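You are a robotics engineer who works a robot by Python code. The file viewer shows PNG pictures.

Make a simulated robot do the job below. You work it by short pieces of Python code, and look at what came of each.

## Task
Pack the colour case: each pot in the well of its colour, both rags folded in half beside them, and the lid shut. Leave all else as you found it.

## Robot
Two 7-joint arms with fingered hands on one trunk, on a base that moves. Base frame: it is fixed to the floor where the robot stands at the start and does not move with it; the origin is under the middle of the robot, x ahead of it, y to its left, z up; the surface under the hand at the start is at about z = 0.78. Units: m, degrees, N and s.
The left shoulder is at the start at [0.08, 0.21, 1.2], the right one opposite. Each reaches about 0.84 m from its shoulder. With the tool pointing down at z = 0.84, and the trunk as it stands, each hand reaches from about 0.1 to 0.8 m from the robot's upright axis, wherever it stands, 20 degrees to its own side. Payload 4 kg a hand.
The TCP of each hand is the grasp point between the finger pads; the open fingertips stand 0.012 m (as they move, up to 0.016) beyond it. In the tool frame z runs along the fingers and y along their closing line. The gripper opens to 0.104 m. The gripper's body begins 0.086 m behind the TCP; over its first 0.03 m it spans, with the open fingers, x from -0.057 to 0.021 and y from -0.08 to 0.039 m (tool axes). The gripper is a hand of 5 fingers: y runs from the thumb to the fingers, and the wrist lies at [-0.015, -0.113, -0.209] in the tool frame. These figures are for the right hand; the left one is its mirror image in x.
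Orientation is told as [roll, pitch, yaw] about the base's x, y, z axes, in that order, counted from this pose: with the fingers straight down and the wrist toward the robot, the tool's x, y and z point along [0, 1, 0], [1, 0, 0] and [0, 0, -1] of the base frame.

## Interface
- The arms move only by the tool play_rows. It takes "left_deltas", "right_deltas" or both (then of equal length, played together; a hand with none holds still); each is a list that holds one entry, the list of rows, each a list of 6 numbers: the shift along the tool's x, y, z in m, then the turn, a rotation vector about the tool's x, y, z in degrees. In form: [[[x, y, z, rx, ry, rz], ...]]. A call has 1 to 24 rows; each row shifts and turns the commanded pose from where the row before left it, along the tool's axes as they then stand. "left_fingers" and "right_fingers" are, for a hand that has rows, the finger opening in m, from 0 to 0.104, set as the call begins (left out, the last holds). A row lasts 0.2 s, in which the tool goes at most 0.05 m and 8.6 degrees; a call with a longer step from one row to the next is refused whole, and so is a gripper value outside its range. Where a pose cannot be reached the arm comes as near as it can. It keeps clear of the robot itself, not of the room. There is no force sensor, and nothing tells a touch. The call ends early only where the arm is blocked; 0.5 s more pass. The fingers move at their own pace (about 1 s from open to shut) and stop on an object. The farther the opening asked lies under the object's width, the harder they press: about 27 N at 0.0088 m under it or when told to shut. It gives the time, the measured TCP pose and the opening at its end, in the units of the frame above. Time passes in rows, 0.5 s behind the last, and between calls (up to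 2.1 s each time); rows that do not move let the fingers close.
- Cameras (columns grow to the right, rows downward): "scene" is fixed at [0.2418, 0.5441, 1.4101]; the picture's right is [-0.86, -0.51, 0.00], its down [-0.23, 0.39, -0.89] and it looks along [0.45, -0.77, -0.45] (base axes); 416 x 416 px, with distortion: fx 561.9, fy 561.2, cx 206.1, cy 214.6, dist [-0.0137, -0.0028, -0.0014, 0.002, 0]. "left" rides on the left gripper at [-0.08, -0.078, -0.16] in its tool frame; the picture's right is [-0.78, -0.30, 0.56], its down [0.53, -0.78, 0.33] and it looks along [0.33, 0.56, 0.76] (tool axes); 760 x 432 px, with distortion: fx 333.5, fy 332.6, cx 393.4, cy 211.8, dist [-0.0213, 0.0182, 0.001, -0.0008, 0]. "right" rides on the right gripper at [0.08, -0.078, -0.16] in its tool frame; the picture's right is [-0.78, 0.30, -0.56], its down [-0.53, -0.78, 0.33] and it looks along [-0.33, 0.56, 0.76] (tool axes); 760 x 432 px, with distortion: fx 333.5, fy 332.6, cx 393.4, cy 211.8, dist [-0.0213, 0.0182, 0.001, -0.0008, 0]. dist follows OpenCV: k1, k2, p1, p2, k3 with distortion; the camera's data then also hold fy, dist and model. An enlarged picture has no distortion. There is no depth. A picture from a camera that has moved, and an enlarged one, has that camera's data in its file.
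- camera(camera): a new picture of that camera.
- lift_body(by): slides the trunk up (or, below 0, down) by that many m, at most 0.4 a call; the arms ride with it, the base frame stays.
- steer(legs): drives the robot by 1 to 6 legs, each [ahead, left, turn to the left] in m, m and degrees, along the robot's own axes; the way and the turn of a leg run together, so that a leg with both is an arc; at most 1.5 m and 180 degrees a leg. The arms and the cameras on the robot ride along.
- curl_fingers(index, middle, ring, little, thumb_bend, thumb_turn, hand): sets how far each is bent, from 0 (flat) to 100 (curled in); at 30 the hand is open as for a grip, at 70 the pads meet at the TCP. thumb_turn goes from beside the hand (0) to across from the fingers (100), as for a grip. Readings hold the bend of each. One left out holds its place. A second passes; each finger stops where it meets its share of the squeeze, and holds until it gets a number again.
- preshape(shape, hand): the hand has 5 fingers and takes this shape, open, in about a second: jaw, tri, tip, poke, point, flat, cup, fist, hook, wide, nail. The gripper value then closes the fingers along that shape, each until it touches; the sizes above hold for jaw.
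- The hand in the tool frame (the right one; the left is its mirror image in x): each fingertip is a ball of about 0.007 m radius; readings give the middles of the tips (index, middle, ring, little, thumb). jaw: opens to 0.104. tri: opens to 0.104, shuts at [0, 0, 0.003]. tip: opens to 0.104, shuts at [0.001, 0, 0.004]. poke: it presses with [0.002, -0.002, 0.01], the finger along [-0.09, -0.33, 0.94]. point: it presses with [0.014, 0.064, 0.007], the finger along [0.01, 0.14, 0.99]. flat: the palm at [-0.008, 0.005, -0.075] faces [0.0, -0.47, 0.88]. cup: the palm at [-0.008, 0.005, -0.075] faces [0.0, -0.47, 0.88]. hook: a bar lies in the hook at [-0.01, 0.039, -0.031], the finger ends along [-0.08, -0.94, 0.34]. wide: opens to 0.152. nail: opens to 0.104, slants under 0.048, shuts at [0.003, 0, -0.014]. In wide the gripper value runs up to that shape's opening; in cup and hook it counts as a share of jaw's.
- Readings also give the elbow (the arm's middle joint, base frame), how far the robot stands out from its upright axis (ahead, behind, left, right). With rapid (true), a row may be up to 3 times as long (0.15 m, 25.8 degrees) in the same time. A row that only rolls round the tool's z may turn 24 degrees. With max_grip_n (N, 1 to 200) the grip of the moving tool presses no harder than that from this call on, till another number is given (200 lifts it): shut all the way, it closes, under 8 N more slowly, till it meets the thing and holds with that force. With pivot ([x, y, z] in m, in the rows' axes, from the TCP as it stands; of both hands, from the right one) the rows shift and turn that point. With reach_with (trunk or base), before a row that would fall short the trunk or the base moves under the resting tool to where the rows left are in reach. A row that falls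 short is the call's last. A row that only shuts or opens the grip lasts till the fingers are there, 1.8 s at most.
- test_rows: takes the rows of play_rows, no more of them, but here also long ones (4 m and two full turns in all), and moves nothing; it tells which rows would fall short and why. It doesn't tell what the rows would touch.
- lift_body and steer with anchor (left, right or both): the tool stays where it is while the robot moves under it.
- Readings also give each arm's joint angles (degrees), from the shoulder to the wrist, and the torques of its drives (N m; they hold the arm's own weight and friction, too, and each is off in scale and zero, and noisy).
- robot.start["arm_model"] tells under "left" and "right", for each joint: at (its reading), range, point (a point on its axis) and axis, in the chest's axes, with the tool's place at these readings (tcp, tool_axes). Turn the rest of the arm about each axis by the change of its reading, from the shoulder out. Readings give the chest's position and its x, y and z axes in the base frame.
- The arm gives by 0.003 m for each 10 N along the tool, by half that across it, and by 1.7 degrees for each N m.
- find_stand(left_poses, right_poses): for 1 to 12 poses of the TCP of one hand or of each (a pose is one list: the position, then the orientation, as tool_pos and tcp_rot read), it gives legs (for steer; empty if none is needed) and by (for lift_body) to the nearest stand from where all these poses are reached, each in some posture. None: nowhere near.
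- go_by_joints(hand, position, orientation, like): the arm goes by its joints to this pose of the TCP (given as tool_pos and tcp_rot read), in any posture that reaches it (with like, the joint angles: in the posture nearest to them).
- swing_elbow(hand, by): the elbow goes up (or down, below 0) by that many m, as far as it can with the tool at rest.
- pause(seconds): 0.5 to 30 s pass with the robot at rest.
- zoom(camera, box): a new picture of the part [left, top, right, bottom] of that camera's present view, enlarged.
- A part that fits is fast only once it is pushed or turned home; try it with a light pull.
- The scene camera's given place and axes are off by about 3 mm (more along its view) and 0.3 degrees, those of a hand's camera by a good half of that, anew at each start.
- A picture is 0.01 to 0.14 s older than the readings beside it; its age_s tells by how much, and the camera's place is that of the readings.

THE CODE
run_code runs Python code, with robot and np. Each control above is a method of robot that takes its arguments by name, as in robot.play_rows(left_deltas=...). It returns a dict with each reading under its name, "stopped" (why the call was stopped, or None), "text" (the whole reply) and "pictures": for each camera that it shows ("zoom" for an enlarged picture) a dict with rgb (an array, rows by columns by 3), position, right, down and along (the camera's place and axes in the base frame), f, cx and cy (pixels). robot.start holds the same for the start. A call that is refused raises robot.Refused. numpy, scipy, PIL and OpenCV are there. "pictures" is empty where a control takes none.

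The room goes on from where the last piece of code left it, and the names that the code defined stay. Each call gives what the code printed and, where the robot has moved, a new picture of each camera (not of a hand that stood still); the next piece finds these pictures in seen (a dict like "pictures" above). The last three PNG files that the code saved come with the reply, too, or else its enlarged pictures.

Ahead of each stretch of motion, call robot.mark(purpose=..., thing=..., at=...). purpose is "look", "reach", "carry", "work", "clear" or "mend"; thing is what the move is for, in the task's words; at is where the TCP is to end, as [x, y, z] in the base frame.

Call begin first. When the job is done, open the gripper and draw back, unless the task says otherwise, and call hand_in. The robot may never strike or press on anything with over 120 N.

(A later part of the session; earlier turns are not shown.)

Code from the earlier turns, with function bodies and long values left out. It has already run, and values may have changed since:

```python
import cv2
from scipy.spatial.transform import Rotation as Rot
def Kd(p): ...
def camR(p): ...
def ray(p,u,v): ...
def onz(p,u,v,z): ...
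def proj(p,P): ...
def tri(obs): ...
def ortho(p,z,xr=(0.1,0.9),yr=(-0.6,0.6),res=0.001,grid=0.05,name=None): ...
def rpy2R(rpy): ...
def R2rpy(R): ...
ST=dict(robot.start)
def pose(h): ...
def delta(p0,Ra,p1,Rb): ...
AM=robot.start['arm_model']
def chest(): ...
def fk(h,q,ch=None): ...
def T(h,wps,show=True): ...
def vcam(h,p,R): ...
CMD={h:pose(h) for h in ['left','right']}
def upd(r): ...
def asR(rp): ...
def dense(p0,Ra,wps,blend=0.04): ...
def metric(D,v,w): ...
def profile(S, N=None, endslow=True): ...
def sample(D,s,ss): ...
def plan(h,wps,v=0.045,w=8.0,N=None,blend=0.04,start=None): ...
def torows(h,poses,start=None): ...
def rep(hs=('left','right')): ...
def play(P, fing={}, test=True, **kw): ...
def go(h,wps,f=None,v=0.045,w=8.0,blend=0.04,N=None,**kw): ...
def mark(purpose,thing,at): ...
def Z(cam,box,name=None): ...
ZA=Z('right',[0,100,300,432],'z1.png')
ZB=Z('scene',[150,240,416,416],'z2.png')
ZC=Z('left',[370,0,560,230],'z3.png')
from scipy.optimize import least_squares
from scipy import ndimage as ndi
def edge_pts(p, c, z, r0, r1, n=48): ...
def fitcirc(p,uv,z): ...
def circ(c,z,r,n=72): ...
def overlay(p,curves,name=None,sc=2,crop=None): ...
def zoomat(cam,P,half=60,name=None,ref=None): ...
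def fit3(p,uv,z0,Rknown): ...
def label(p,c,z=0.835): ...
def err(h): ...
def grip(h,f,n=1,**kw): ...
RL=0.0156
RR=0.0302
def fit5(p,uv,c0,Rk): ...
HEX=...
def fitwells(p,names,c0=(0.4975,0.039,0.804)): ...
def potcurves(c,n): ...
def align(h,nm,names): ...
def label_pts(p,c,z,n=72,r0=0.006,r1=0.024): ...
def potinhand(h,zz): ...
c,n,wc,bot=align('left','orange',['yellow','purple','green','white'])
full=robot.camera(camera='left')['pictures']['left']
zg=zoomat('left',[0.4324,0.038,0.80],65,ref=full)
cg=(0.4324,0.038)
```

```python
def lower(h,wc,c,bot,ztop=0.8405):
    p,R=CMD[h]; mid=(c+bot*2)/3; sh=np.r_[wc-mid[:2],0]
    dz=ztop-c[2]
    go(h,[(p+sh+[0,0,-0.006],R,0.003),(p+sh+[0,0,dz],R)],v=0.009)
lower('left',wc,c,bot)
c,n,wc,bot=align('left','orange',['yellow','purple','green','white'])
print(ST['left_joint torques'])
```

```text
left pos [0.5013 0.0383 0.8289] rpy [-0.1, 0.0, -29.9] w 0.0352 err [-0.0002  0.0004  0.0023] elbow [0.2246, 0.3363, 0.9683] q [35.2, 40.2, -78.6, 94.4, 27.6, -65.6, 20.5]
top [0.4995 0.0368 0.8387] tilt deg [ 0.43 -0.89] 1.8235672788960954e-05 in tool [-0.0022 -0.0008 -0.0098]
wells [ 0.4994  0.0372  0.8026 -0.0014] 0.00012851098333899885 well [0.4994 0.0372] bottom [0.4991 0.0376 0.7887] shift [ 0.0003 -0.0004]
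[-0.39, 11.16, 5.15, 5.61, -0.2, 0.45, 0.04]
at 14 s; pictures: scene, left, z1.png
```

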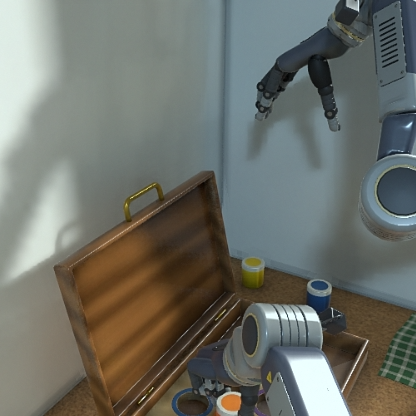

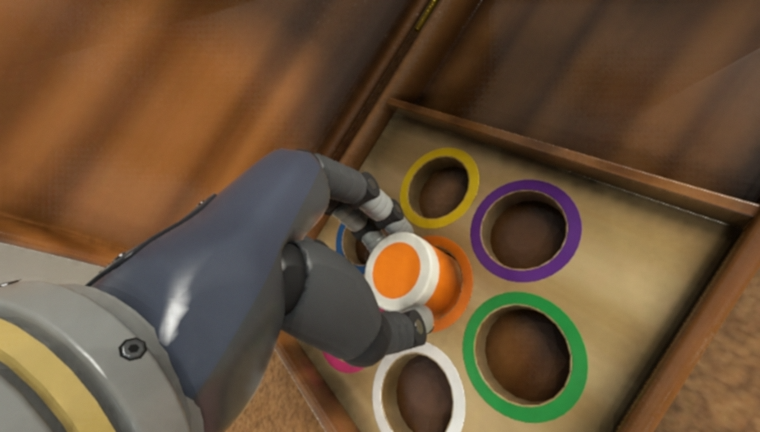

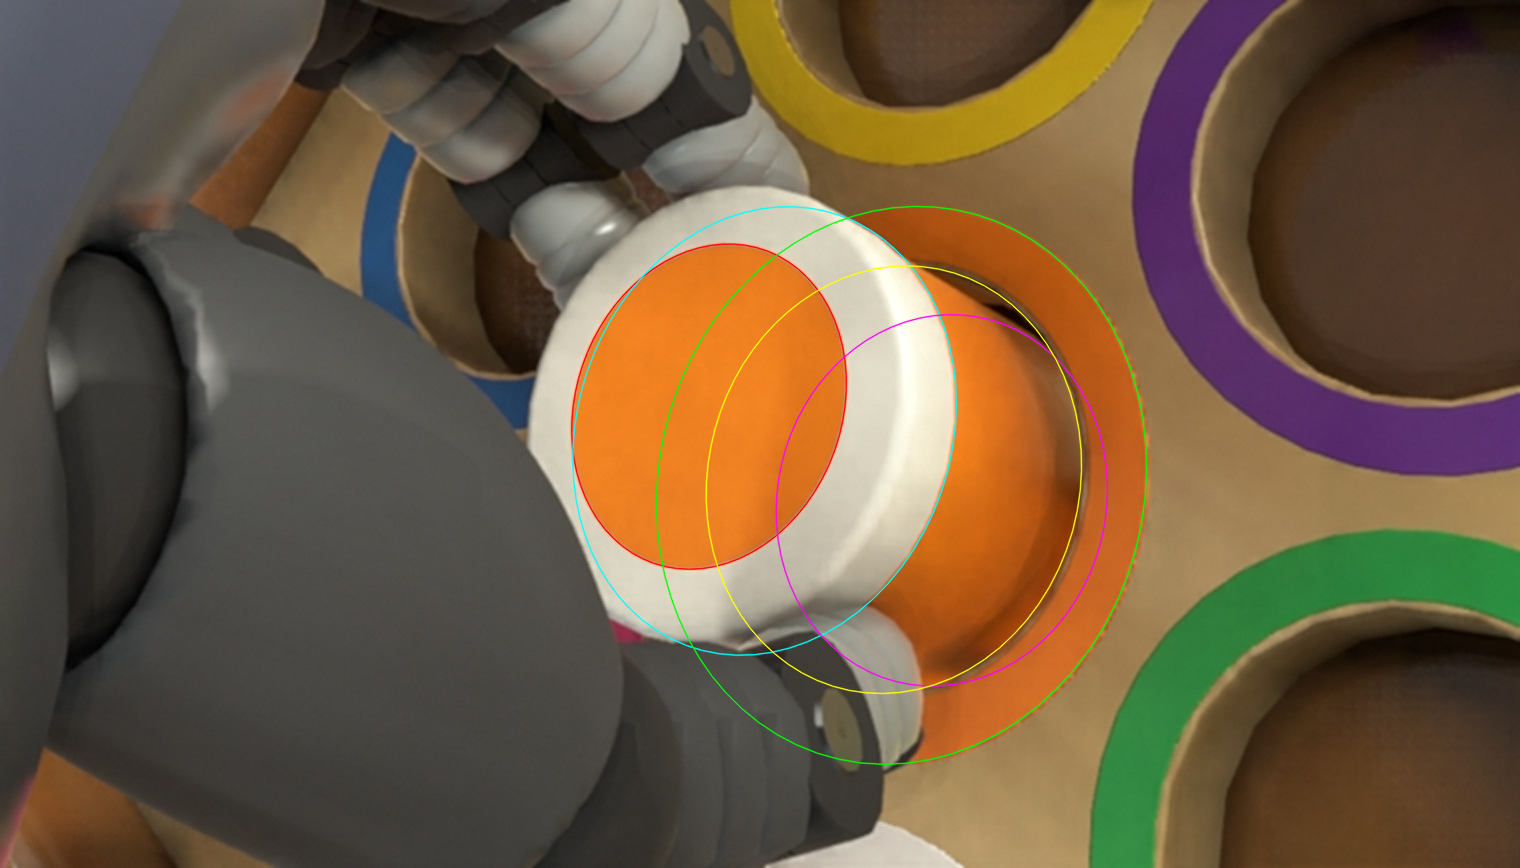

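```python
wps=[(CMD['left'][0]+[0,0,0.06],[0,0,-32],0.03),([0.36,0.005,0.905],[0,0,-62],0.04),([0.3135,-0.002,0.885],[0,0,-70])]
T('left',[w[:2] for w in wps]+[([0.3135,-0.002,0.823],[0,0,-70])])
T('left',[w[:2] for w in wps]+[([0.255,-0.143,0.823],[0,0,-80])])
T('left',[w[:2] for w in wps]+[([0.255,-0.143,0.823],[0,0,-60])])
mark('clear','orange pot',CMD['left'][0]+[0,0,0.06])
grip('left',0.07)
mark('reach','green pot',[0.3135,-0.002,0.824])
go('left',wps)
```

```text
left ([0.3135, -0.002, 0.823], [0, 0, -70]) every row is in reach
left ([0.255, -0.143, 0.823], [0, 0, -80]) every row is in reach
left ([0.255, -0.143, 0.823], [0, 0, -60]) every row is in reach
grip left 0.0708 [[-0.0093, 0.0419, 0.0044], [0.0083, 0.0422, 0.0043], [0.0248, -0.0072, -0.0565], [0.0367, -0.0077, -0.0631], [0.0001, -0.0429, 0.0032]] [43.0, 43.0, 96.0, 97.0, 43.0, 99.0] None
left pos [ 0.3131 -0.0024  0.8846] rpy [0.0, -0.1, -69.8] w 0.0708 err [-0.0004 -0.0004 -0.0004] elbow [0.1978, 0.3682, 0.9737] q [48.3, 40.5, -95.6, 122.9, 44.9, -74.0, -1.7]
at 19 s; pictures: scene, left
```

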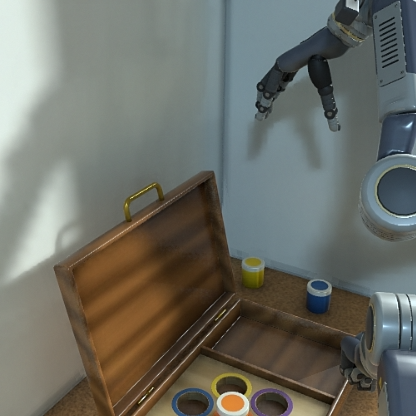

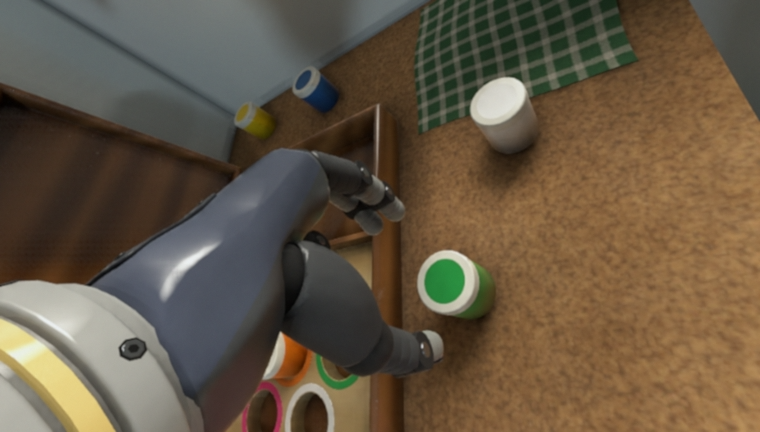

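```python
S2=dict(seen)
ortho(S2['left'],0.782,xr=(0.05,0.55),yr=(-0.45,0.15),res=0.0006,name='o.png')
def potpos(h,c,ref=None,half=50):
    zz=zoomat(h,[c[0],c[1],0.825],half,ref=ref); x=c
    for _ in range(3):
        uv=label_pts(zz,x,0.835); x,e=fitcirc(zz,uv,0.835)
    print(x.round(4),round(e*1000,3),fit3(zz,uv,0.835,RL)[0].round(4)); return x,zz
xg,zz=potpos('left',(0.3133,-0.0027),S2['left'])
xw,zw=potpos('left',onz(S2['left'],498,100,0.835),S2['left'])
overlay(zw,potcurves(np.r_[xw[:2],0.835],np.array([0,0,1.])),'z1.png')
```

```text
[ 0.3098 -0.0062  0.0155] 0.024 [ 0.3102 -0.0063  0.8343]
[ 0.2544 -0.1383  0.0211] 0.244 [ 0.2433 -0.0915  0.8892]
at 19 s; pictures: o.png, z1.png
```

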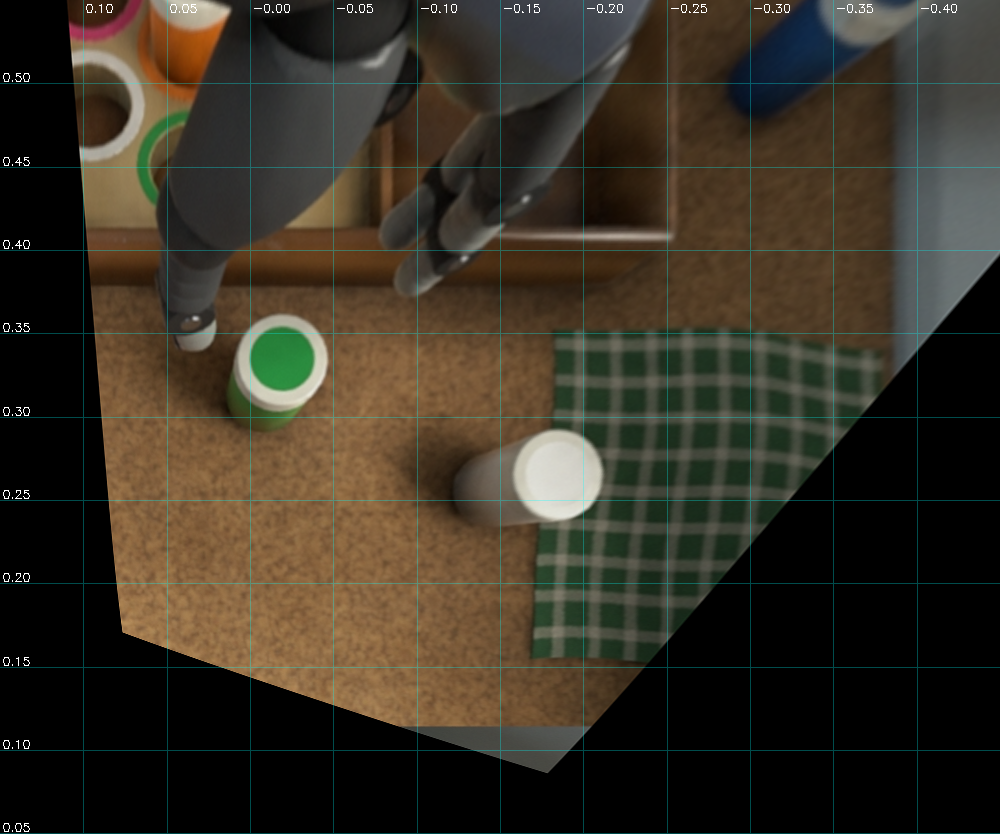

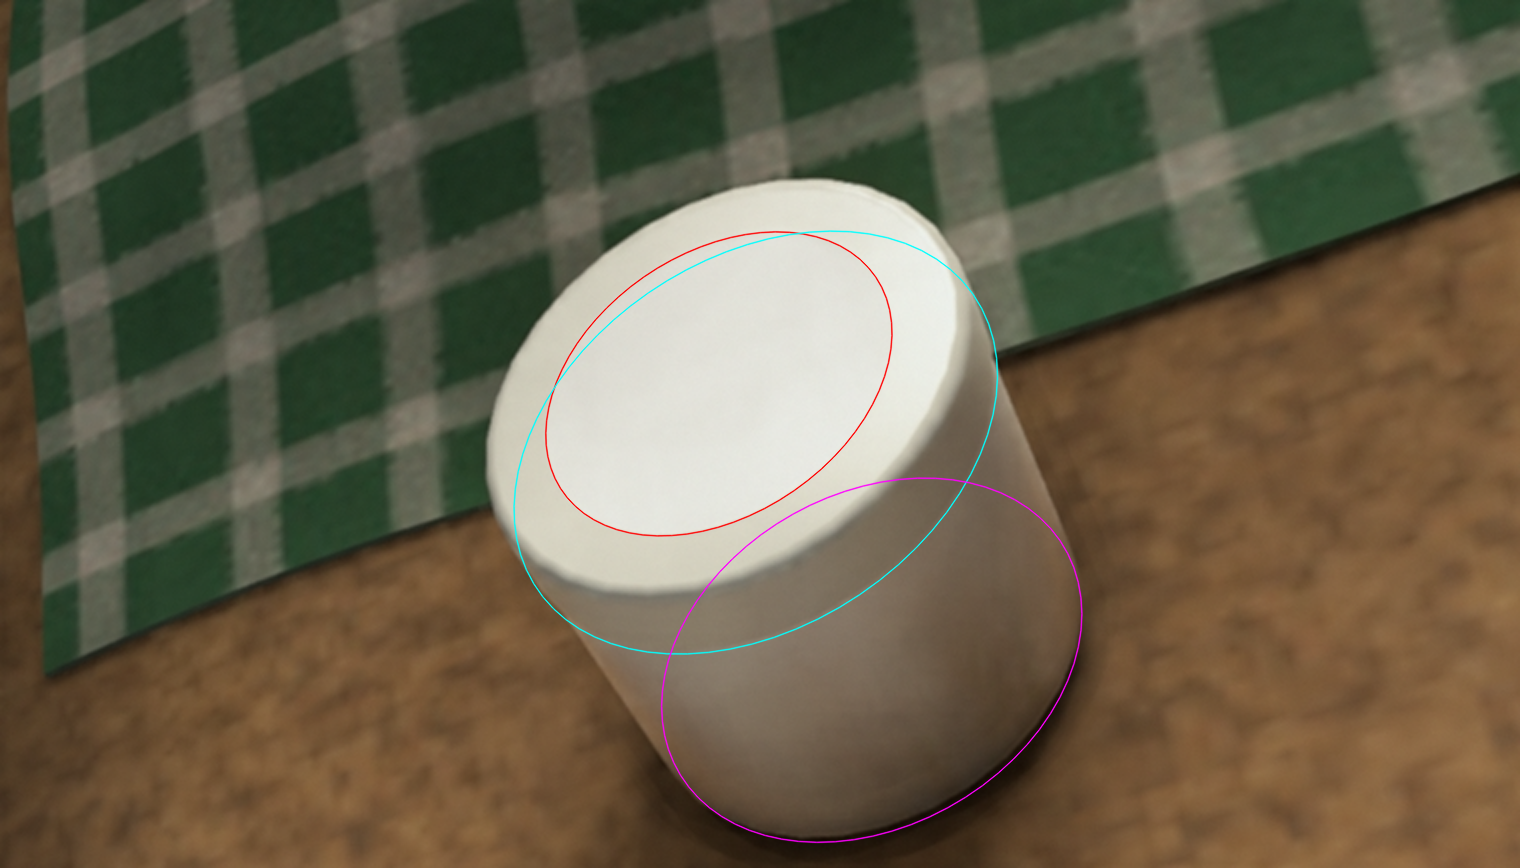

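```python
go('left',[(np.array([0.3105,-0.005,0.824])-err('left'),[0,0,-70])],v=0.03)
grip('left',0.0,max_grip_n=14)
assert 0.03<ST['left_width']<0.046
mark('carry','green pot',[0.433,0.038,0.829])
go('left',[([0.312,-0.004,0.885],[0,0,-70],0.025),([0.433,0.0375,0.892],[0,0,-60],0.025),([0.433,0.0375,0.855],[0,0,-60])])
c,n,wc,bot=align('left','green',['yellow','purple','green'])
```

```text
left pos [ 0.3092 -0.0038  0.8238] rpy [-0.1, -0.1, -69.8] w 0.0708 err [-0.0017  0.0008 -0.0006] elbow [0.165, 0.375, 0.9614] q [57.0, 36.9, -109.7, 116.7, 38.9, -63.3, -6.3]
grip left 0.0369 [[-0.0101, 0.0244, 0.0034], [0.0093, 0.0244, 0.0036], [0.0242, -0.0065, -0.0612], [0.0366, -0.0085, -0.0672], [0.0, -0.0279, 0.0024]] [57.0, 57.0, 99.0, 100.0, 55.0, 100.0] None
left pos [0.4327 0.0378 0.8565] rpy [-0.1, -0.3, -60.0] w 0.0366 err [-0.0003  0.0003  0.0015] elbow [0.2098, 0.3732, 0.9809] q [46.2, 43.1, -83.9, 103.3, 51.9, -67.2, -11.9]
top [0.4313 0.0409 0.8651] tilt deg [-0.94  1.94] 3.8755757215917265e-05 in tool [ 0.0003 -0.0033 -0.0087]
wells [ 4.972e-01  3.770e-02  8.033e-01 -5.000e-04] 0.0005452866734526277 well [0.4316 0.0378] bottom [0.4321 0.0392 0.8152] shift [-0.0005 -0.0014]
at 24 s; pictures: scene, left, z1.png
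```

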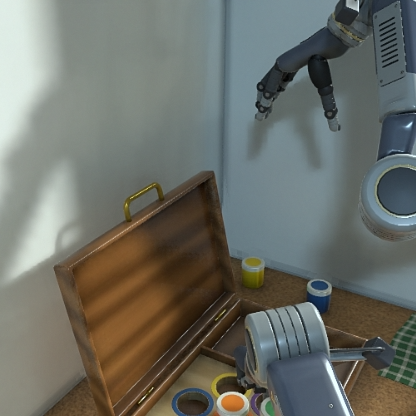

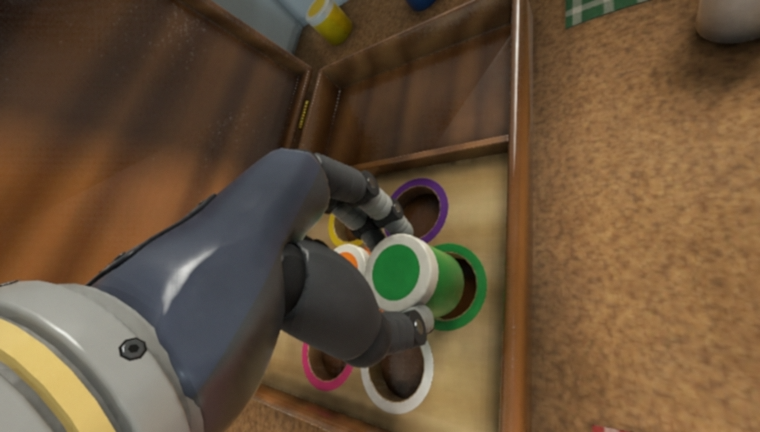

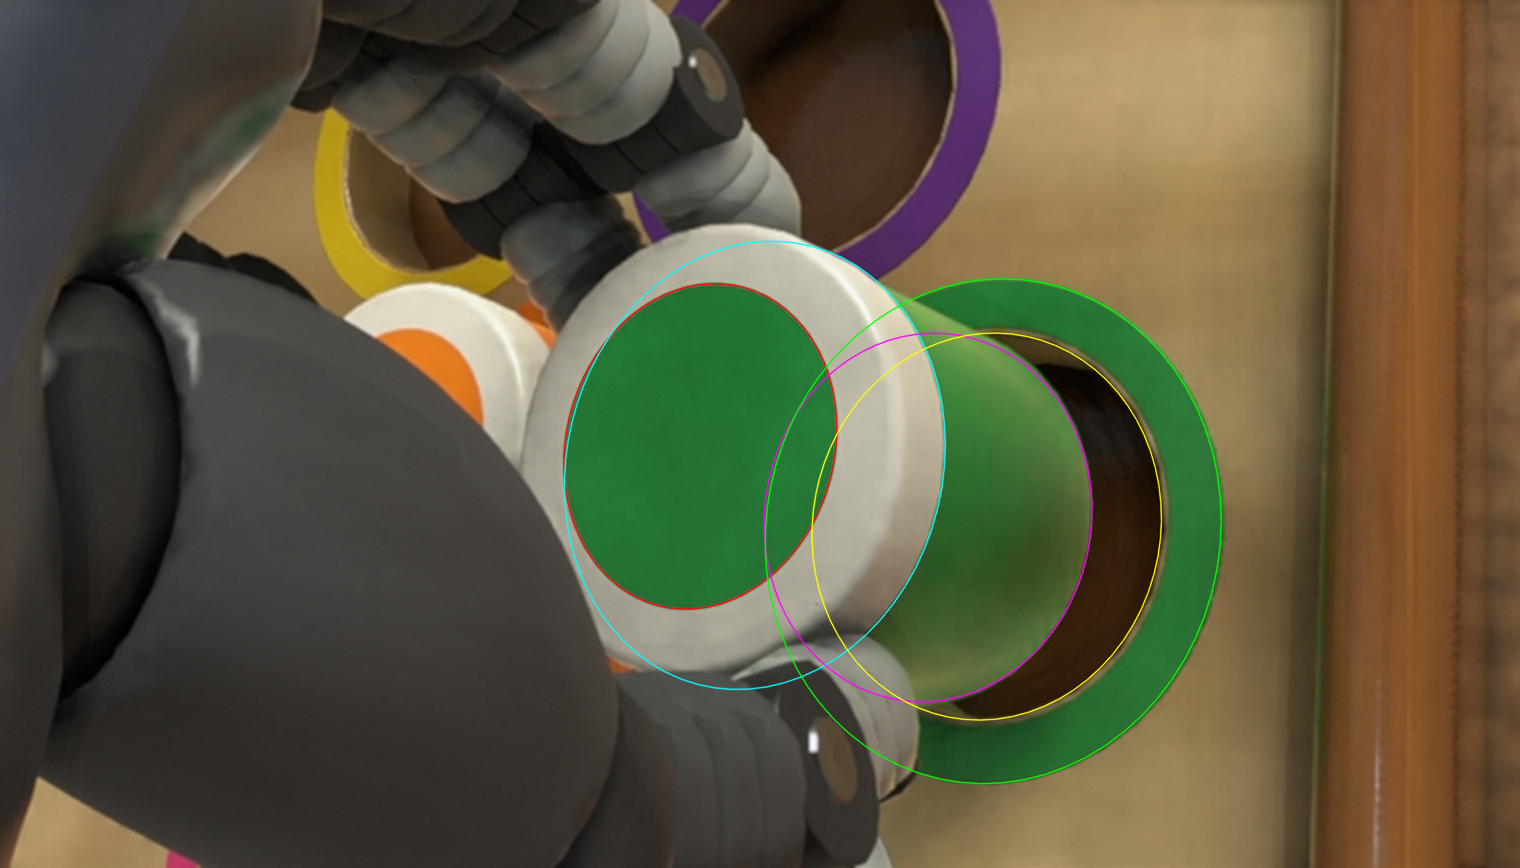

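```python
lower('left',wc,c,bot,ztop=0.8393)
c,n,wc,bot=align('left','green',['purple','green','white'])
```

```text
left pos [0.4317 0.0355 0.8294] rpy [0.0, -0.3, -60.0] w 0.0366 err [-0.0011 -0.      0.0002] elbow [0.1987, 0.3637, 0.9698] q [47.1, 40.3, -86.4, 100.6, 49.7, -64.0, -14.1]
top [0.431  0.0379 0.8408] tilt deg [-0.42  1.52] 3.330479172578005e-05 in tool [ 0.0006 -0.0024 -0.0114]
wells [ 4.973e-01  3.760e-02  8.040e-01 -8.000e-04] 0.00020178265632121023 well [0.4317 0.0376] bottom [0.4313 0.0365 0.7908] shift [0.0003 0.0011]
at 25 s; pictures: scene, left, z1.png
```

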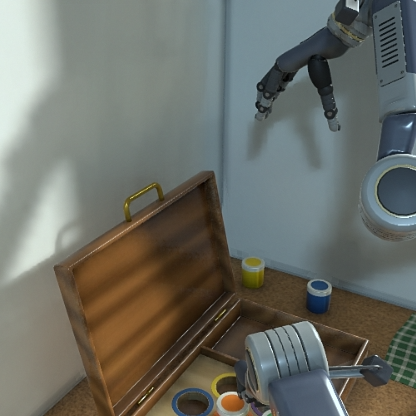

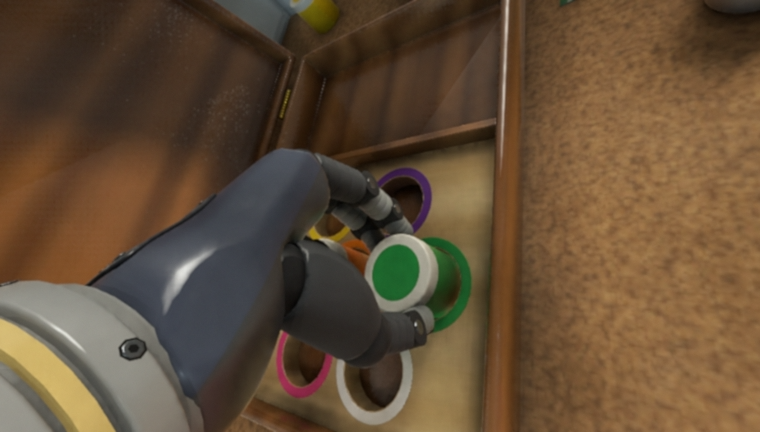

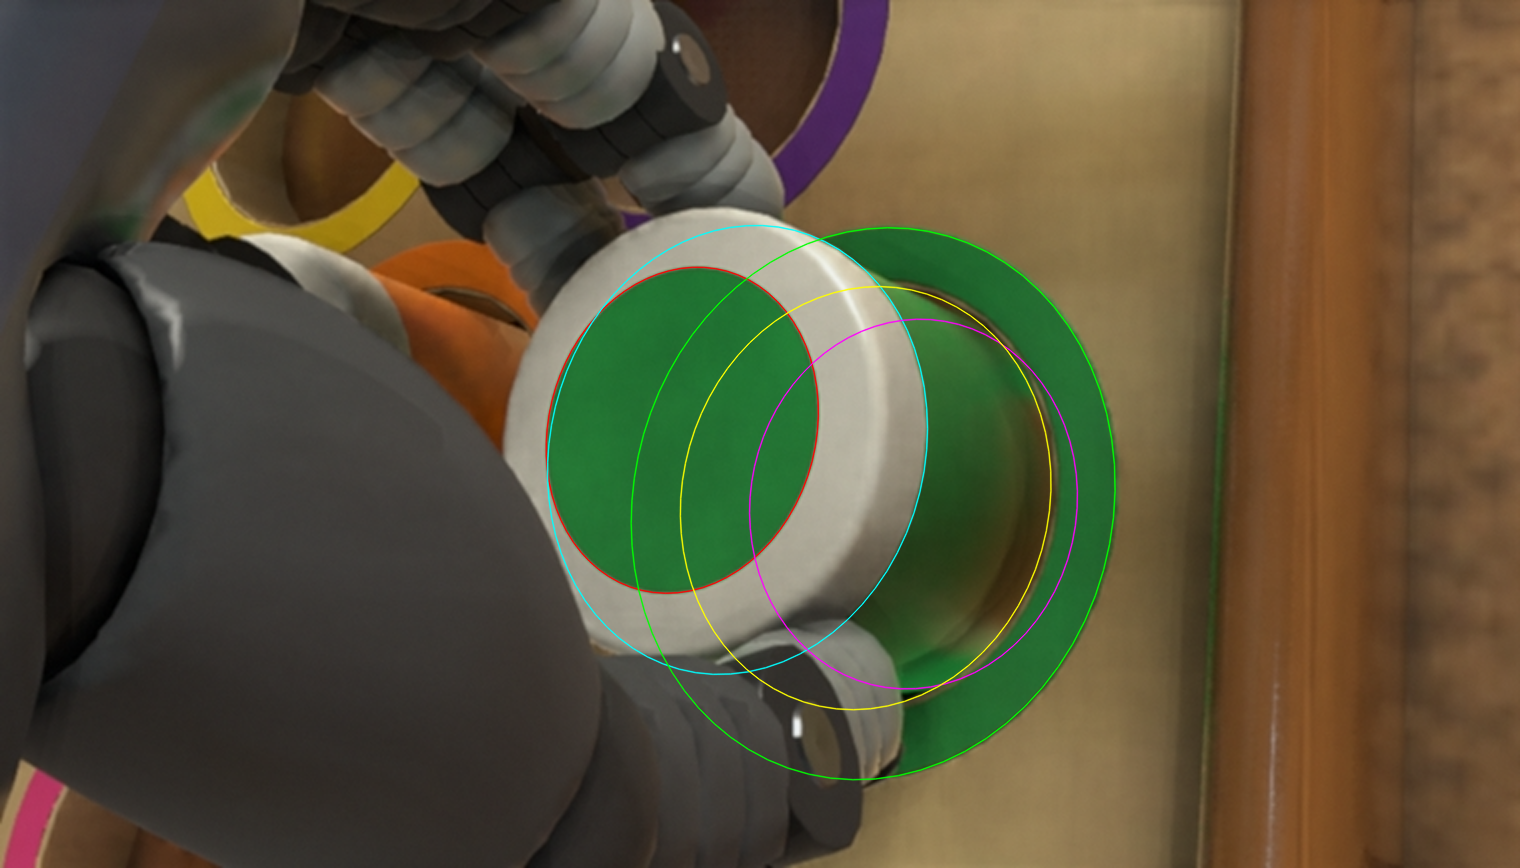

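```python
wps=[(CMD['left'][0]+[0,0,0.06],[0,0,-60],0.03),([0.275,-0.115,0.90],[0,0,-68],0.04),([0.255,-0.1385,0.875],[0,0,-70],0.02),([0.255,-0.1385,0.824],[0,0,-70])]
P=plan('left',wps); print(len(P), robot.test_rows(left_deltas=[torows('left',P)])['text'])
mark('clear','green pot',CMD['left'][0]+[0,0,0.06])
grip('left',0.07)
mark('reach','white pot',[0.255,-0.1385,0.824])
go('left',wps)
zz=zoomat('left',[0.2544,-0.1383,0.825],75); overlay(zz,potcurves(np.r_[xw[:2],0.835],np.array([0,0,1.])),'z1.png')
```

```text
10 every row is in reach
left fingertips at the last pose, as now bent (base frame): [[0.255, -0.164, 0.821], [0.271, -0.158, 0.821], [0.276, -0.125, 0.89], [0.287, -0.12, 0.896], [0.245, -0.111, 0.822]]
grip left 0.0698 [[-0.0091, 0.0411, 0.0045], [0.0088, 0.0413, 0.004], [0.0243, -0.007, -0.056], [0.0376, -0.0087, -0.0632], [-0.0004, -0.0431, 0.0029]] [43.0, 43.0, 96.0, 97.0, 43.0, 99.0] None
left pos [ 0.2547 -0.1374  0.8235] rpy [0.1, 0.0, -69.9] w 0.0698 err [-0.0003  0.0011 -0.0005] elbow [0.2436, 0.2615, 0.9534] q [11.4, 34.4, -92.9, 107.2, 21.8, -68.0, 21.9]
at 29 s; pictures: scene, left, z1.png
```

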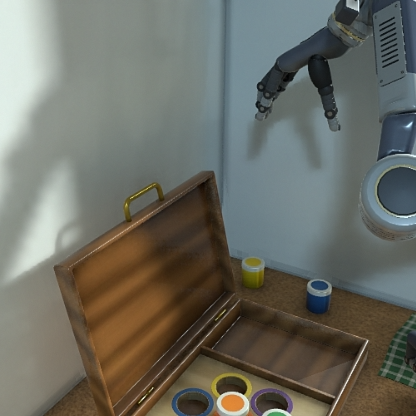

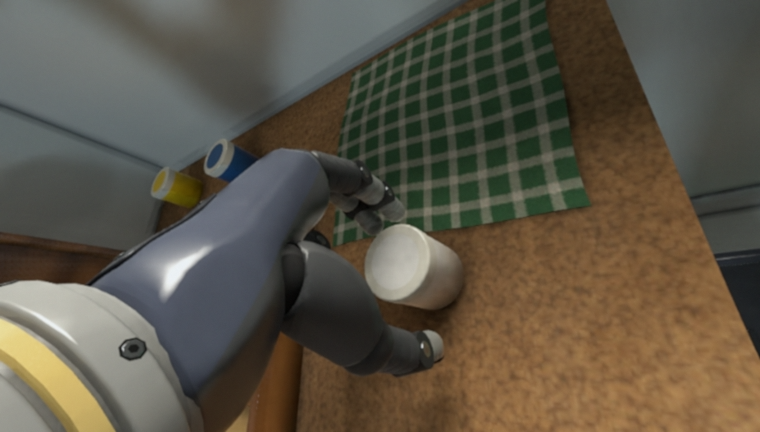

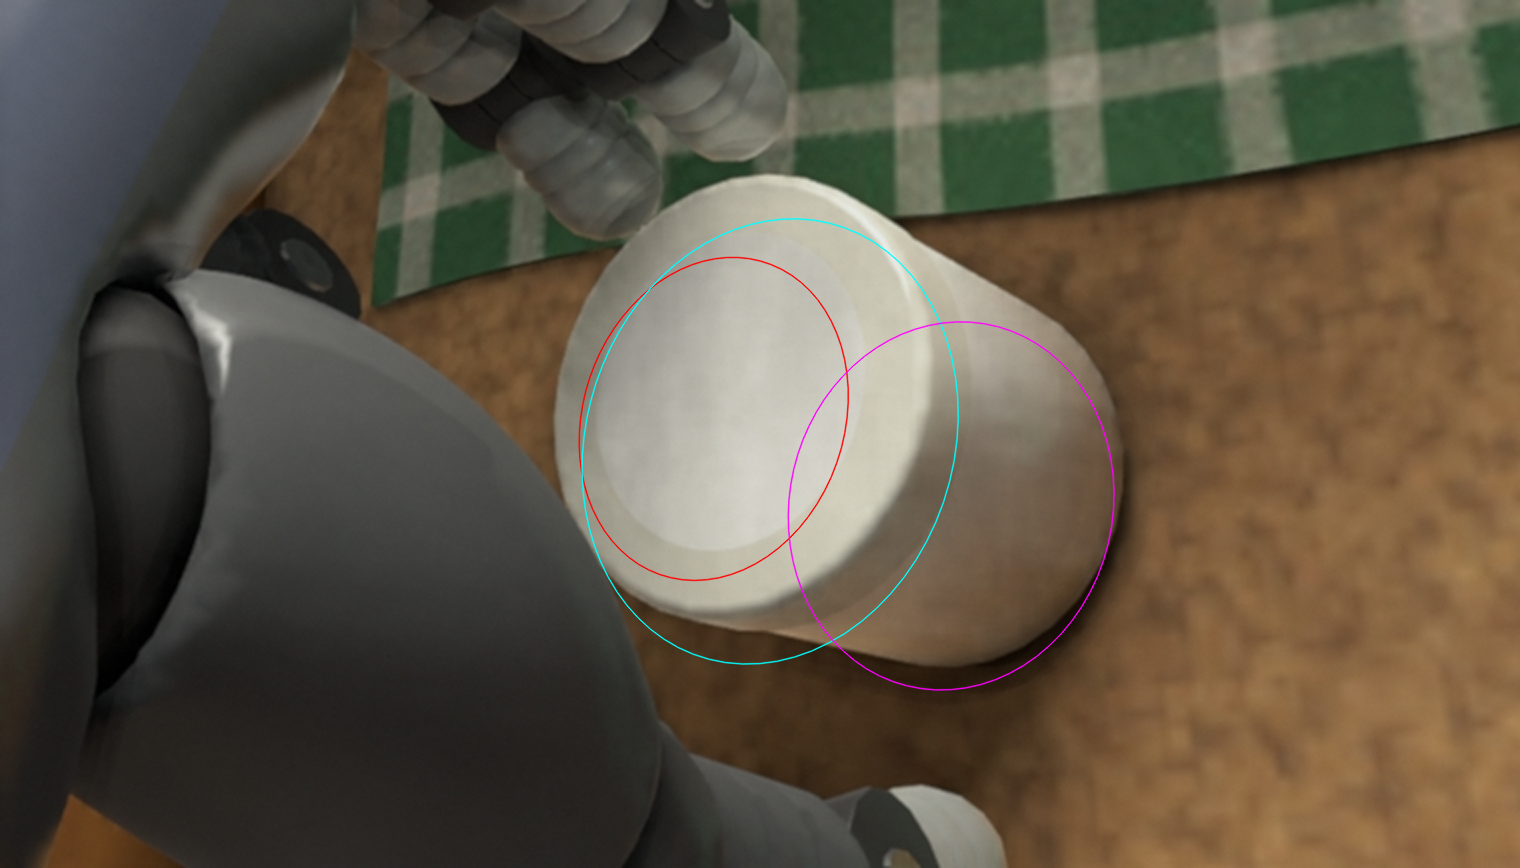

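```python
S3=dict(seen); ZG3=Z('left',[280,0,680,250],'z2.png')
grip('left',0.0,max_grip_n=14)
assert 0.03<ST['left_width']<0.046
mark('carry','white pot',[0.465,0.095,0.829])
go('left',[([0.258,-0.135,0.89],[0,0,-68],0.03),([0.37,0.01,0.915],[0,0,-40],0.08),([0.467,0.094,0.90],[0,0,-15],0.025),([0.467,0.094,0.856],[0,0,-15])])
full=robot.camera(camera='left')['pictures']['left']
zz=zoomat('left',pose('left')[0]+[0,0,-0.005],75,'z1.png',ref=full)
```

```text
grip left 0.0358 [[-0.0092, 0.0237, 0.0035], [0.0095, 0.0243, 0.0043], [0.0247, -0.0072, -0.0607], [0.0353, -0.0073, -0.0659], [-0.0006, -0.0289, 0.0024]] [56.0, 57.0, 98.0, 99.0, 55.0, 100.0] None
left pos [0.4664 0.0916 0.8566] rpy [-0.1, 0.1, -15.2] w 0.0354 err [-0.0006 -0.0024  0.0006] elbow [0.176, 0.3454, 0.9518] q [47.7, 34.4, -82.2, 108.8, 17.6, -77.8, 30.4]
at 34 s; pictures: scene, left, z2.png, z1.png
```

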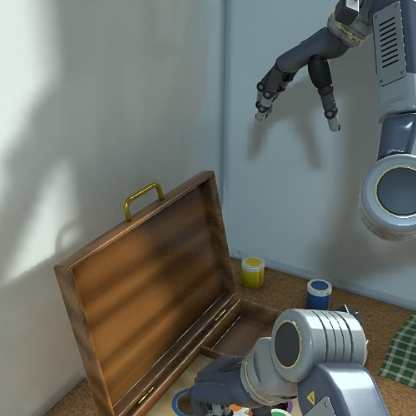

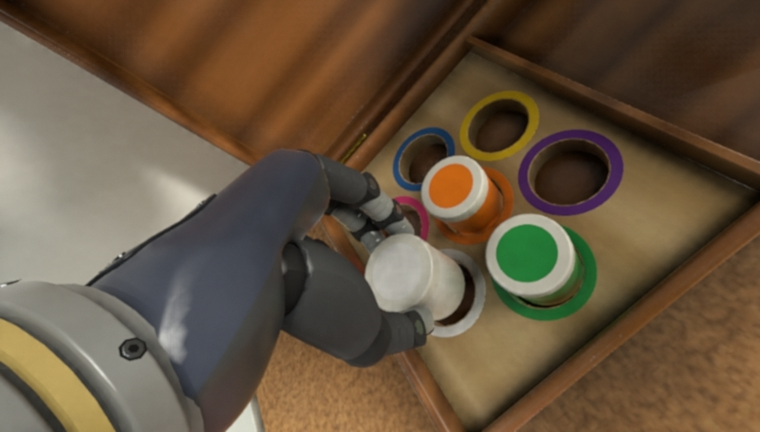

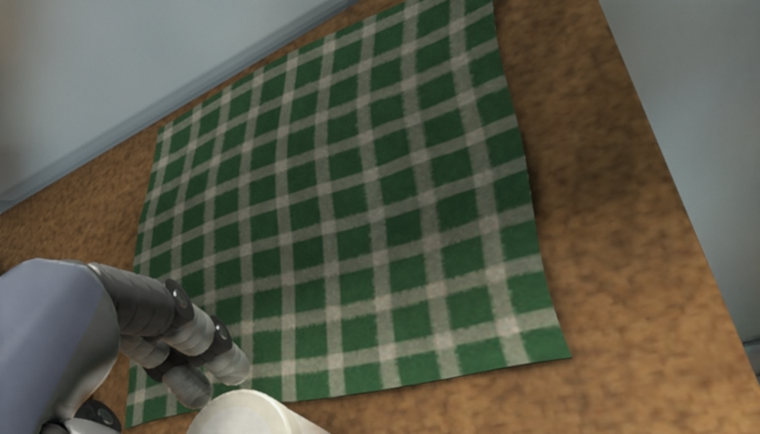

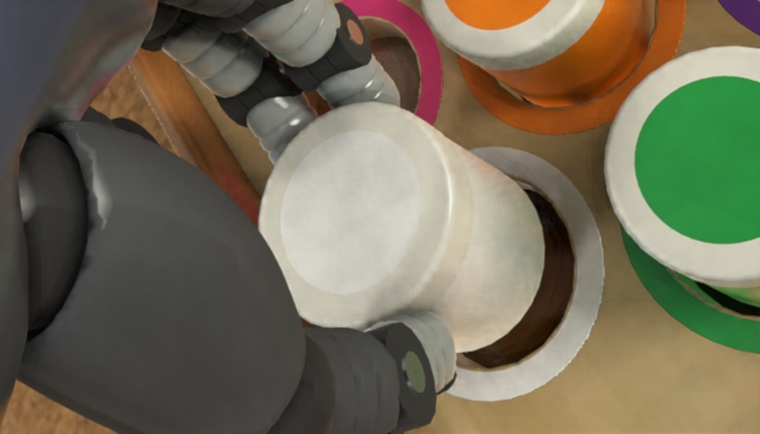

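```python
def label_pts_b(p,c,z,n=72):
    img=cv2.GaussianBlur(cv2.cvtColor(p['rgb'].astype(np.float32)/255,cv2.COLOR_RGB2LAB),(0,0),2.0)[...,2]; out=[]
    rr=np.linspace(0.012,0.019,70)
    for a in np.linspace(0,2*np.pi,n,endpoint=False):
        P=np.stack([c[0]+rr*np.cos(a),c[1]+rr*np.sin(a),np.full(rr.size,z)],1); uv=proj(p,P)
        v=ndi.map_coordinates(img,[uv[:,1],uv[:,0]],order=1); g=ndi.gaussian_filter1d(v,2,order=1); out.append(uv[np.argmax(g[3:-3])+3])
    return np.array(out)
zt=pose('left')[0][2]+0.011; x=onz(zz,350,211,zt)
for _ in range(2):
    uv=label_pts_b(zz,x,zt); x,e=fitcirc(zz,uv,zt)
x5,e5=fit5(zz,uv,[x[0],x[1],zt],RL); c=x5[:3]; n=np.array([x5[3],x5[4],1]); n/=np.linalg.norm(n)
w,e2=fitwells(full,['yellow','purple','blue','white']); wc=w[:2]+HEX['white']; bot=c-n*0.05
print(c.round(4),np.degrees(n[:2]),e5,w.round(4),wc,bot.round(4),wc-bot[:2])
overlay(zz,potcurves(c,n)+[circ(wc,w[2],RR),circ(wc,w[2],0.0232)],'z1.png')
```

```text
[0.4632 0.0907 0.8679] [-0.06253694 -1.93481663] 3.498031319449854e-05 [ 0.4973  0.0374  0.803  -0.0011] [0.46447791 0.09416401] [0.4632 0.0924 0.8179] [0.00124362 0.00179097]
at 34 s; pictures: z1.png
```

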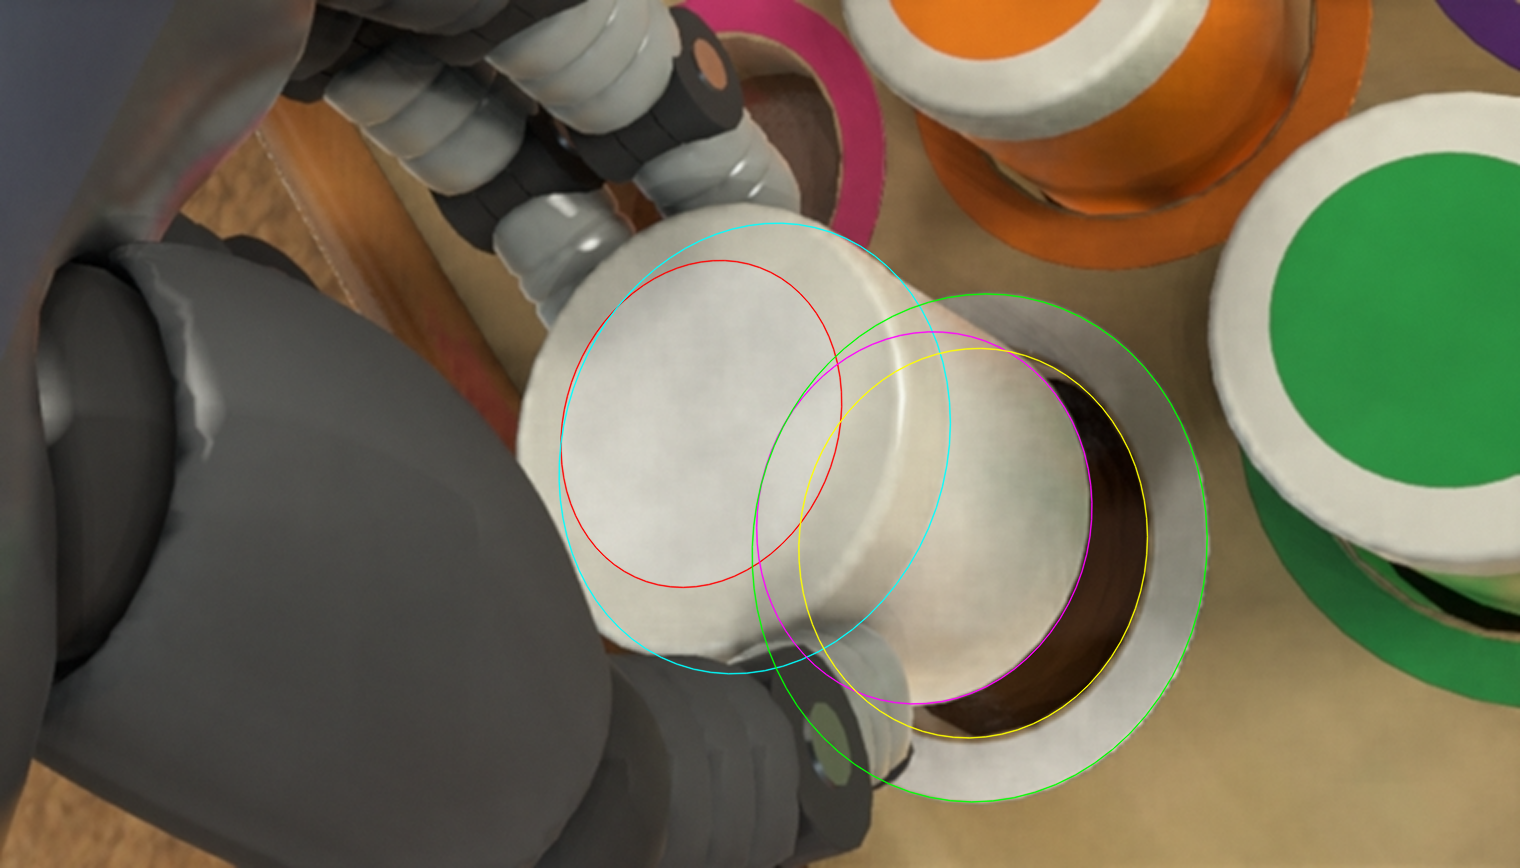

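```python
lower('left',wc,c,bot,ztop=0.8393)
zz=zoomat('left',pose('left')[0]+[0,0,-0.005],75,'z1.png')
```

```text
left pos [0.4664 0.0966 0.8276] rpy [-0.1, 0.1, -15.2] w 0.0349 err [-0.0019  0.0002  0.0002] elbow [0.1597, 0.3427, 0.9452] q [51.5, 31.4, -86.1, 105.7, 15.2, -72.5, 28.8]
at 36 s; pictures: scene, left, z1.png
```

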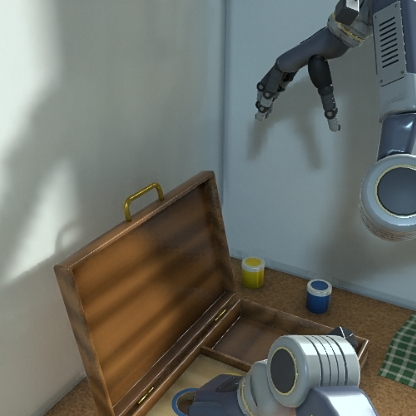

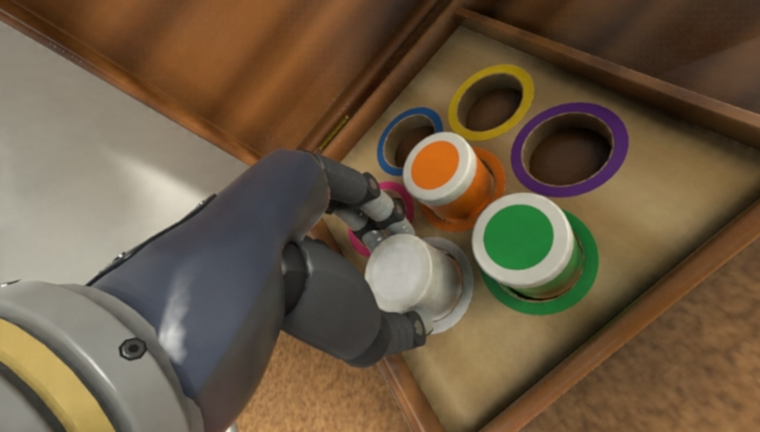

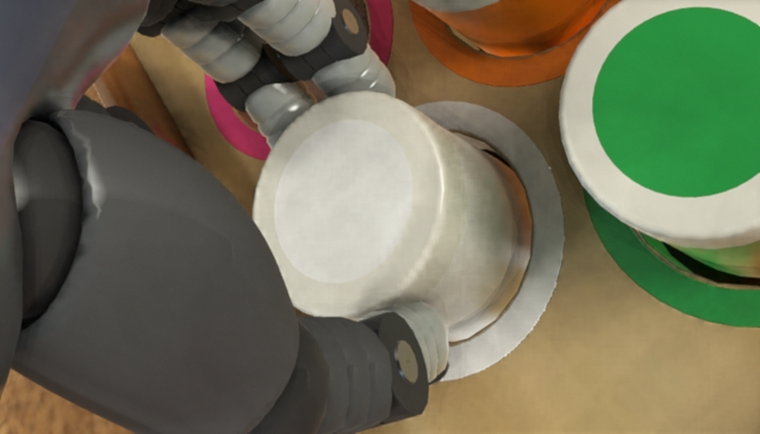

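```python
def ikstep(h,q,p,R,W=None,it=8,ch=None):
    q=np.array(q,float); rg=np.array(AM[h]['range'])
    for _ in range(it):
        pc,Rc,pts,ax=fk(h,q,ch)
        e=np.r_[p-pc,Rot.from_matrix(R@Rc.T).as_rotvec()]
        if np.linalg.norm(e)<1e-5: break
        J=np.vstack([np.cross(ax,pc-pts).T,ax.T]); w=np.ones(7) if W is None else np.array(W,float)
        for _ in range(3):
            Jw=J*w; dq=np.degrees(w*(Jw.T@np.linalg.solve(Jw@Jw.T+1e-5*np.eye(6),e)))
            bad=((q+dq<rg[:,0]-0.5)&(dq<0))|((q+dq>rg[:,1]+0.5)&(dq>0))
            if not bad.any(): break
            w=w*(~bad)
        q=q+dq
    return q
def simq(h,q,poses,W=None):
    p0,Ra,_,_=fk(h,q); out=[]
    for p,R in poses:
        q=ikstep(h,q,p,R,W); out.append(q)
    return np.array(out)
rec=[[61.9,71.2,-38.8,85.6,96.7,-115.3,-47.3],[43.5,54.8,-62.8,75.6,45.9,-65.2,3.7],[43.0,49.5,-65.4,69.2,43.7,-56.3,0.5],[34.1,42.8,-75.9,98.0,29.8,-70.7,21.6],[35.2,40.2,-78.6,94.4,27.6,-65.6,20.5],[48.3,40.5,-95.6,122.9,44.9,-74.0,-1.7],[57.0,36.9,-109.7,116.7,38.9,-63.3,-6.3],[46.2,43.1,-83.9,103.3,51.9,-67.2,-11.9],[47.1,40.3,-86.4,100.6,49.7,-64.0,-14.1],[11.4,34.4,-92.9,107.2,21.8,-68.0,21.9],[47.7,34.4,-82.2,108.8,17.6,-77.8,30.4]]
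for a,b in zip(rec[:-1],rec[1:]):
    pa,Ra,_,_=fk('left',a); pb,Rb,ptb,_=fk('left',b)
    qs=simq('left',a,plan('left',[(pb,Rb)],start=(pa,Ra),v=0.02,w=4))
    print(qs[-1].round(0),b,fk('left',qs[-1])[2][3].round(3),ptb[3].round(3))
```

```text
[ 41.  51. -56.  76.  42. -68.   1.] [43.5, 54.8, -62.8, 75.6, 45.9, -65.2, 3.7] [0.24  0.372 1.004] [0.241 0.388 1.02 ]
[ 43.  49. -65.  69.  44. -56.   0.] [43.0, 49.5, -65.4, 69.2, 43.7, -56.3, 0.5] [0.23  0.375 0.998] [0.23  0.376 0.999]
[ 34.  41. -74.  98.  29. -71.  20.] [34.1, 42.8, -75.9, 98.0, 29.8, -70.7, 21.6] [0.231 0.334 0.972] [0.234 0.339 0.977]
[ 35.  40. -78.  94.  27. -66.  20.] [35.2, 40.2, -78.6, 94.4, 27.6, -65.6, 20.5] [0.223 0.335 0.967] [0.224 0.336 0.968]
[ 48.  41. -96. 123.  45. -74.  -1.] [48.3, 40.5, -95.6, 122.9, 44.9, -74.0, -1.7] [0.196 0.371 0.974] [0.195 0.37  0.973]
[  57.   37. -110.  117.   39.  -63.   -6.] [57.0, 36.9, -109.7, 116.7, 38.9, -63.3, -6.3] [0.164 0.376 0.964] [0.165 0.376 0.964]
[ 46.  45. -86. 103.  53. -65. -10.] [46.2, 43.1, -83.9, 103.3, 51.9, -67.2, -11.9] [0.212 0.379 0.989] [0.206 0.371 0.98 ]
[ 47.  40. -87. 101.  50. -64. -14.] [47.1, 40.3, -86.4, 100.6, 49.7, -64.0, -14.1] [0.197 0.366 0.971] [0.196 0.365 0.97 ]
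[ 11.  27. -88. 107.  19. -70.  15.] [11.4, 34.4, -92.9, 107.2, 21.8, -68.0, 21.9] [0.21  0.257 0.933] [0.243 0.264 0.953]
[ 48.  38. -85. 109.  19. -77.  34.] [47.7, 34.4, -82.2, 108.8, 17.6, -77.8, 30.4] [0.186 0.361 0.963] [0.177 0.347 0.951]
at 36 s; pictures: none, as the robot has not moved
```

```python
def simrep(h,q,P,tag=''):
    qs=simq(h,q,P); pts=np.array([fk(h,x)[2] for x in qs])
    e=np.linalg.norm(fk(h,qs[-1])[0]-P[-1][0])
    print(tag,len(P),'q',qs[-1].round(0),'elbow',pts[-1,3].round(3),'min y of j4..j7',pts[:,3:,1].min(0).round(3),'min z',pts[:,3:5,2].min().round(3),'e',round(e,4))
    return qs[-1]
q=ST['right_joint angles']; s=CMD['right']
legs={'blue':[([0.50,-0.285,0.95],[0,0,-12],0.06),([0.4968,-0.3005,0.885],[0,0,-15],0.02),([0.4968,-0.3005,0.824],[0,0,-15])],
'bw':[([0.4968,-0.295,0.89],[0,0,-13],0.03),([0.563,0.038,0.90],[0,0,40],0.025),([0.563,0.038,0.829],[0,0,40])],
'yel':[([0.563,0.038,0.89],[0,0,38],0.03),([0.55,-0.25,0.91],[0,0,-5],0.06),([0.637,-0.3126,0.89],[0,0,-12],0.025),([0.637,-0.3126,0.824],[0,0,-12])],
'yw':[([0.63,-0.31,0.89],[0,0,-12],0.03),([0.54,-0.25,0.90],[0,0,-5],0.06),([0.53,-0.019,0.90],[0,0,10],0.025),([0.53,-0.019,0.829],[0,0,10])]}
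for k,wps in legs.items():
    P=plan('right',wps,start=s); q=simrep('right',q,P,k); s=P[-1]
wl=[(CMD['left'][0]+[0,0,0.065],[0,0,-17],0.03),([0.30,0.2,0.93],[0,0,-75],0.05),([0.252,0.20,0.89],[0,0,-90])]
P=plan('left',wl); q=simrep('left',ST['left_joint angles'],P,'left')
simrep('left',q,plan('left',[([0.252,0.2,0.79],[0,0,-90])],start=P[-1]))
T('left',[w[:2] for w in wl]+[([0.252,0.2,0.79],[0,0,-90])])
```

```text
blue 10 q [-42.  27.  73. 100. -13. -72. -22.] elbow [ 0.164 -0.107  0.93 ] min y of j4..j7 [-0.107 -0.167 -0.286 -0.297] min z 0.93 e 0.0
bw 13 q [-50.  43.  51.  71.  -9. -70. -39.] elbow [ 0.192 -0.05   0.972] min y of j4..j7 [-0.103 -0.164 -0.285 -0.296] min z 0.935 e 0.0
yel 13 q [-18.  49.  59.  65. -25. -60. -25.] elbow [ 0.282 -0.128  0.994] min y of j4..j7 [-0.128 -0.191 -0.304 -0.312] min z 0.97 e 0.0
yw 12 q [-63.  34.  57.  87. -25. -68.  -7.] elbow [ 0.135 -0.061  0.945] min y of j4..j7 [-0.124 -0.188 -0.303 -0.312] min z 0.945 e 0.0
left 13 q [ 104.   48. -101.  126.   84.  -92.  -65.] elbow [0.005 0.424 1.002] min y of j4..j7 [0.348 0.278 0.141 0.13 ] min z 0.949 e 0.0
 4 q [ 105.   53. -122.  114.   79.  -69.  -76.] elbow [-0.002  0.444  1.029] min y of j4..j7 [0.418 0.376 0.313 0.271] min z 0.998 e 0.0
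left ([0.252, 0.2, 0.79], [0, 0, -90]) every row is in reach
at 36 s; pictures: scene
```

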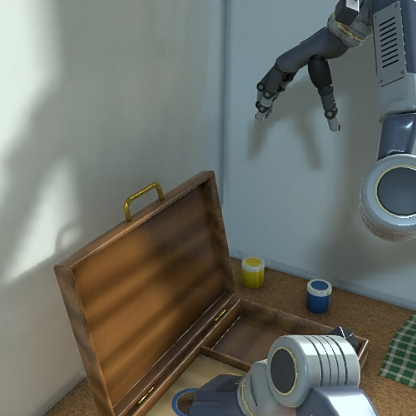

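```python
def go2(wl,wr,fl=None,fr=None,v=0.045,w=8.0,**kw):
    Pl,Pr=plan('left',wl,v,w),plan('right',wr,v,w); N=max(len(Pl),len(Pr))
    Pl,Pr=plan('left',wl,v,w,N),plan('right',wr,v,w,N)
    f={}
    if fl is not None: f['left']=fl
    if fr is not None: f['right']=fr
    r=play({'left':Pl,'right':Pr},f,**kw); rep(); return r
mark('clear','white pot',CMD['left'][0]+[0,0,0.065])
grip('left',0.068)
mark('reach','blue pot',[0.4968,-0.3005,0.824])
upd(robot.preshape(shape='tri',hand='right'))
wl=[(CMD['left'][0]+[0,0,0.065],[0,0,-17],0.03),([0.30,0.2,0.93],[0,0,-75],0.05),([0.256,0.20,0.91],[0,0,-88])]
go2(wl,[([0.50,-0.285,0.95],[0,0,-12],0.06),([0.4968,-0.3005,0.88],[0,0,-15])],fr=0.072)
xb,zz=potpos('right',(0.4968,-0.3005))
xy_,zz=potpos('right',(0.637,-0.3126))
```

```text
grip left 0.0688 [[-0.0095, 0.041, 0.0042], [0.0075, 0.0404, 0.0042], [0.0251, -0.0069, -0.0581], [0.0356, -0.0081, -0.0622], [0.0003, -0.0426, 0.0028]] [44.0, 44.0, 97.0, 96.0, 43.0, 99.0] None
left pos [0.2551 0.2009 0.9109] rpy [0.0, 0.1, -88.0] w 0.0685 err [-0.0009  0.0009  0.0009] elbow [0.0074, 0.4263, 1.0058] q [102.6, 49.1, -95.9, 128.3, 86.8, -93.0, -59.9]
right pos [ 0.4966 -0.3007  0.8809] rpy [0.1, 0.0, -14.9] w 0.0719 err [-0.0002 -0.0002  0.0009] elbow [0.2225, -0.0486, 0.992] q [-42.5, 46.6, 81.9, 105.9, -25.7, -77.3, -38.1]
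[ 0.4967 -0.2996  0.0155] 0.002 [ 0.4969 -0.3     0.834 ]
[ 0.6348 -0.3115  0.0155] 0.01 [ 0.6358 -0.312   0.8339]
at 42 s; pictures: scene, right, left, 110_zoom.png, 112_zoom.png
```

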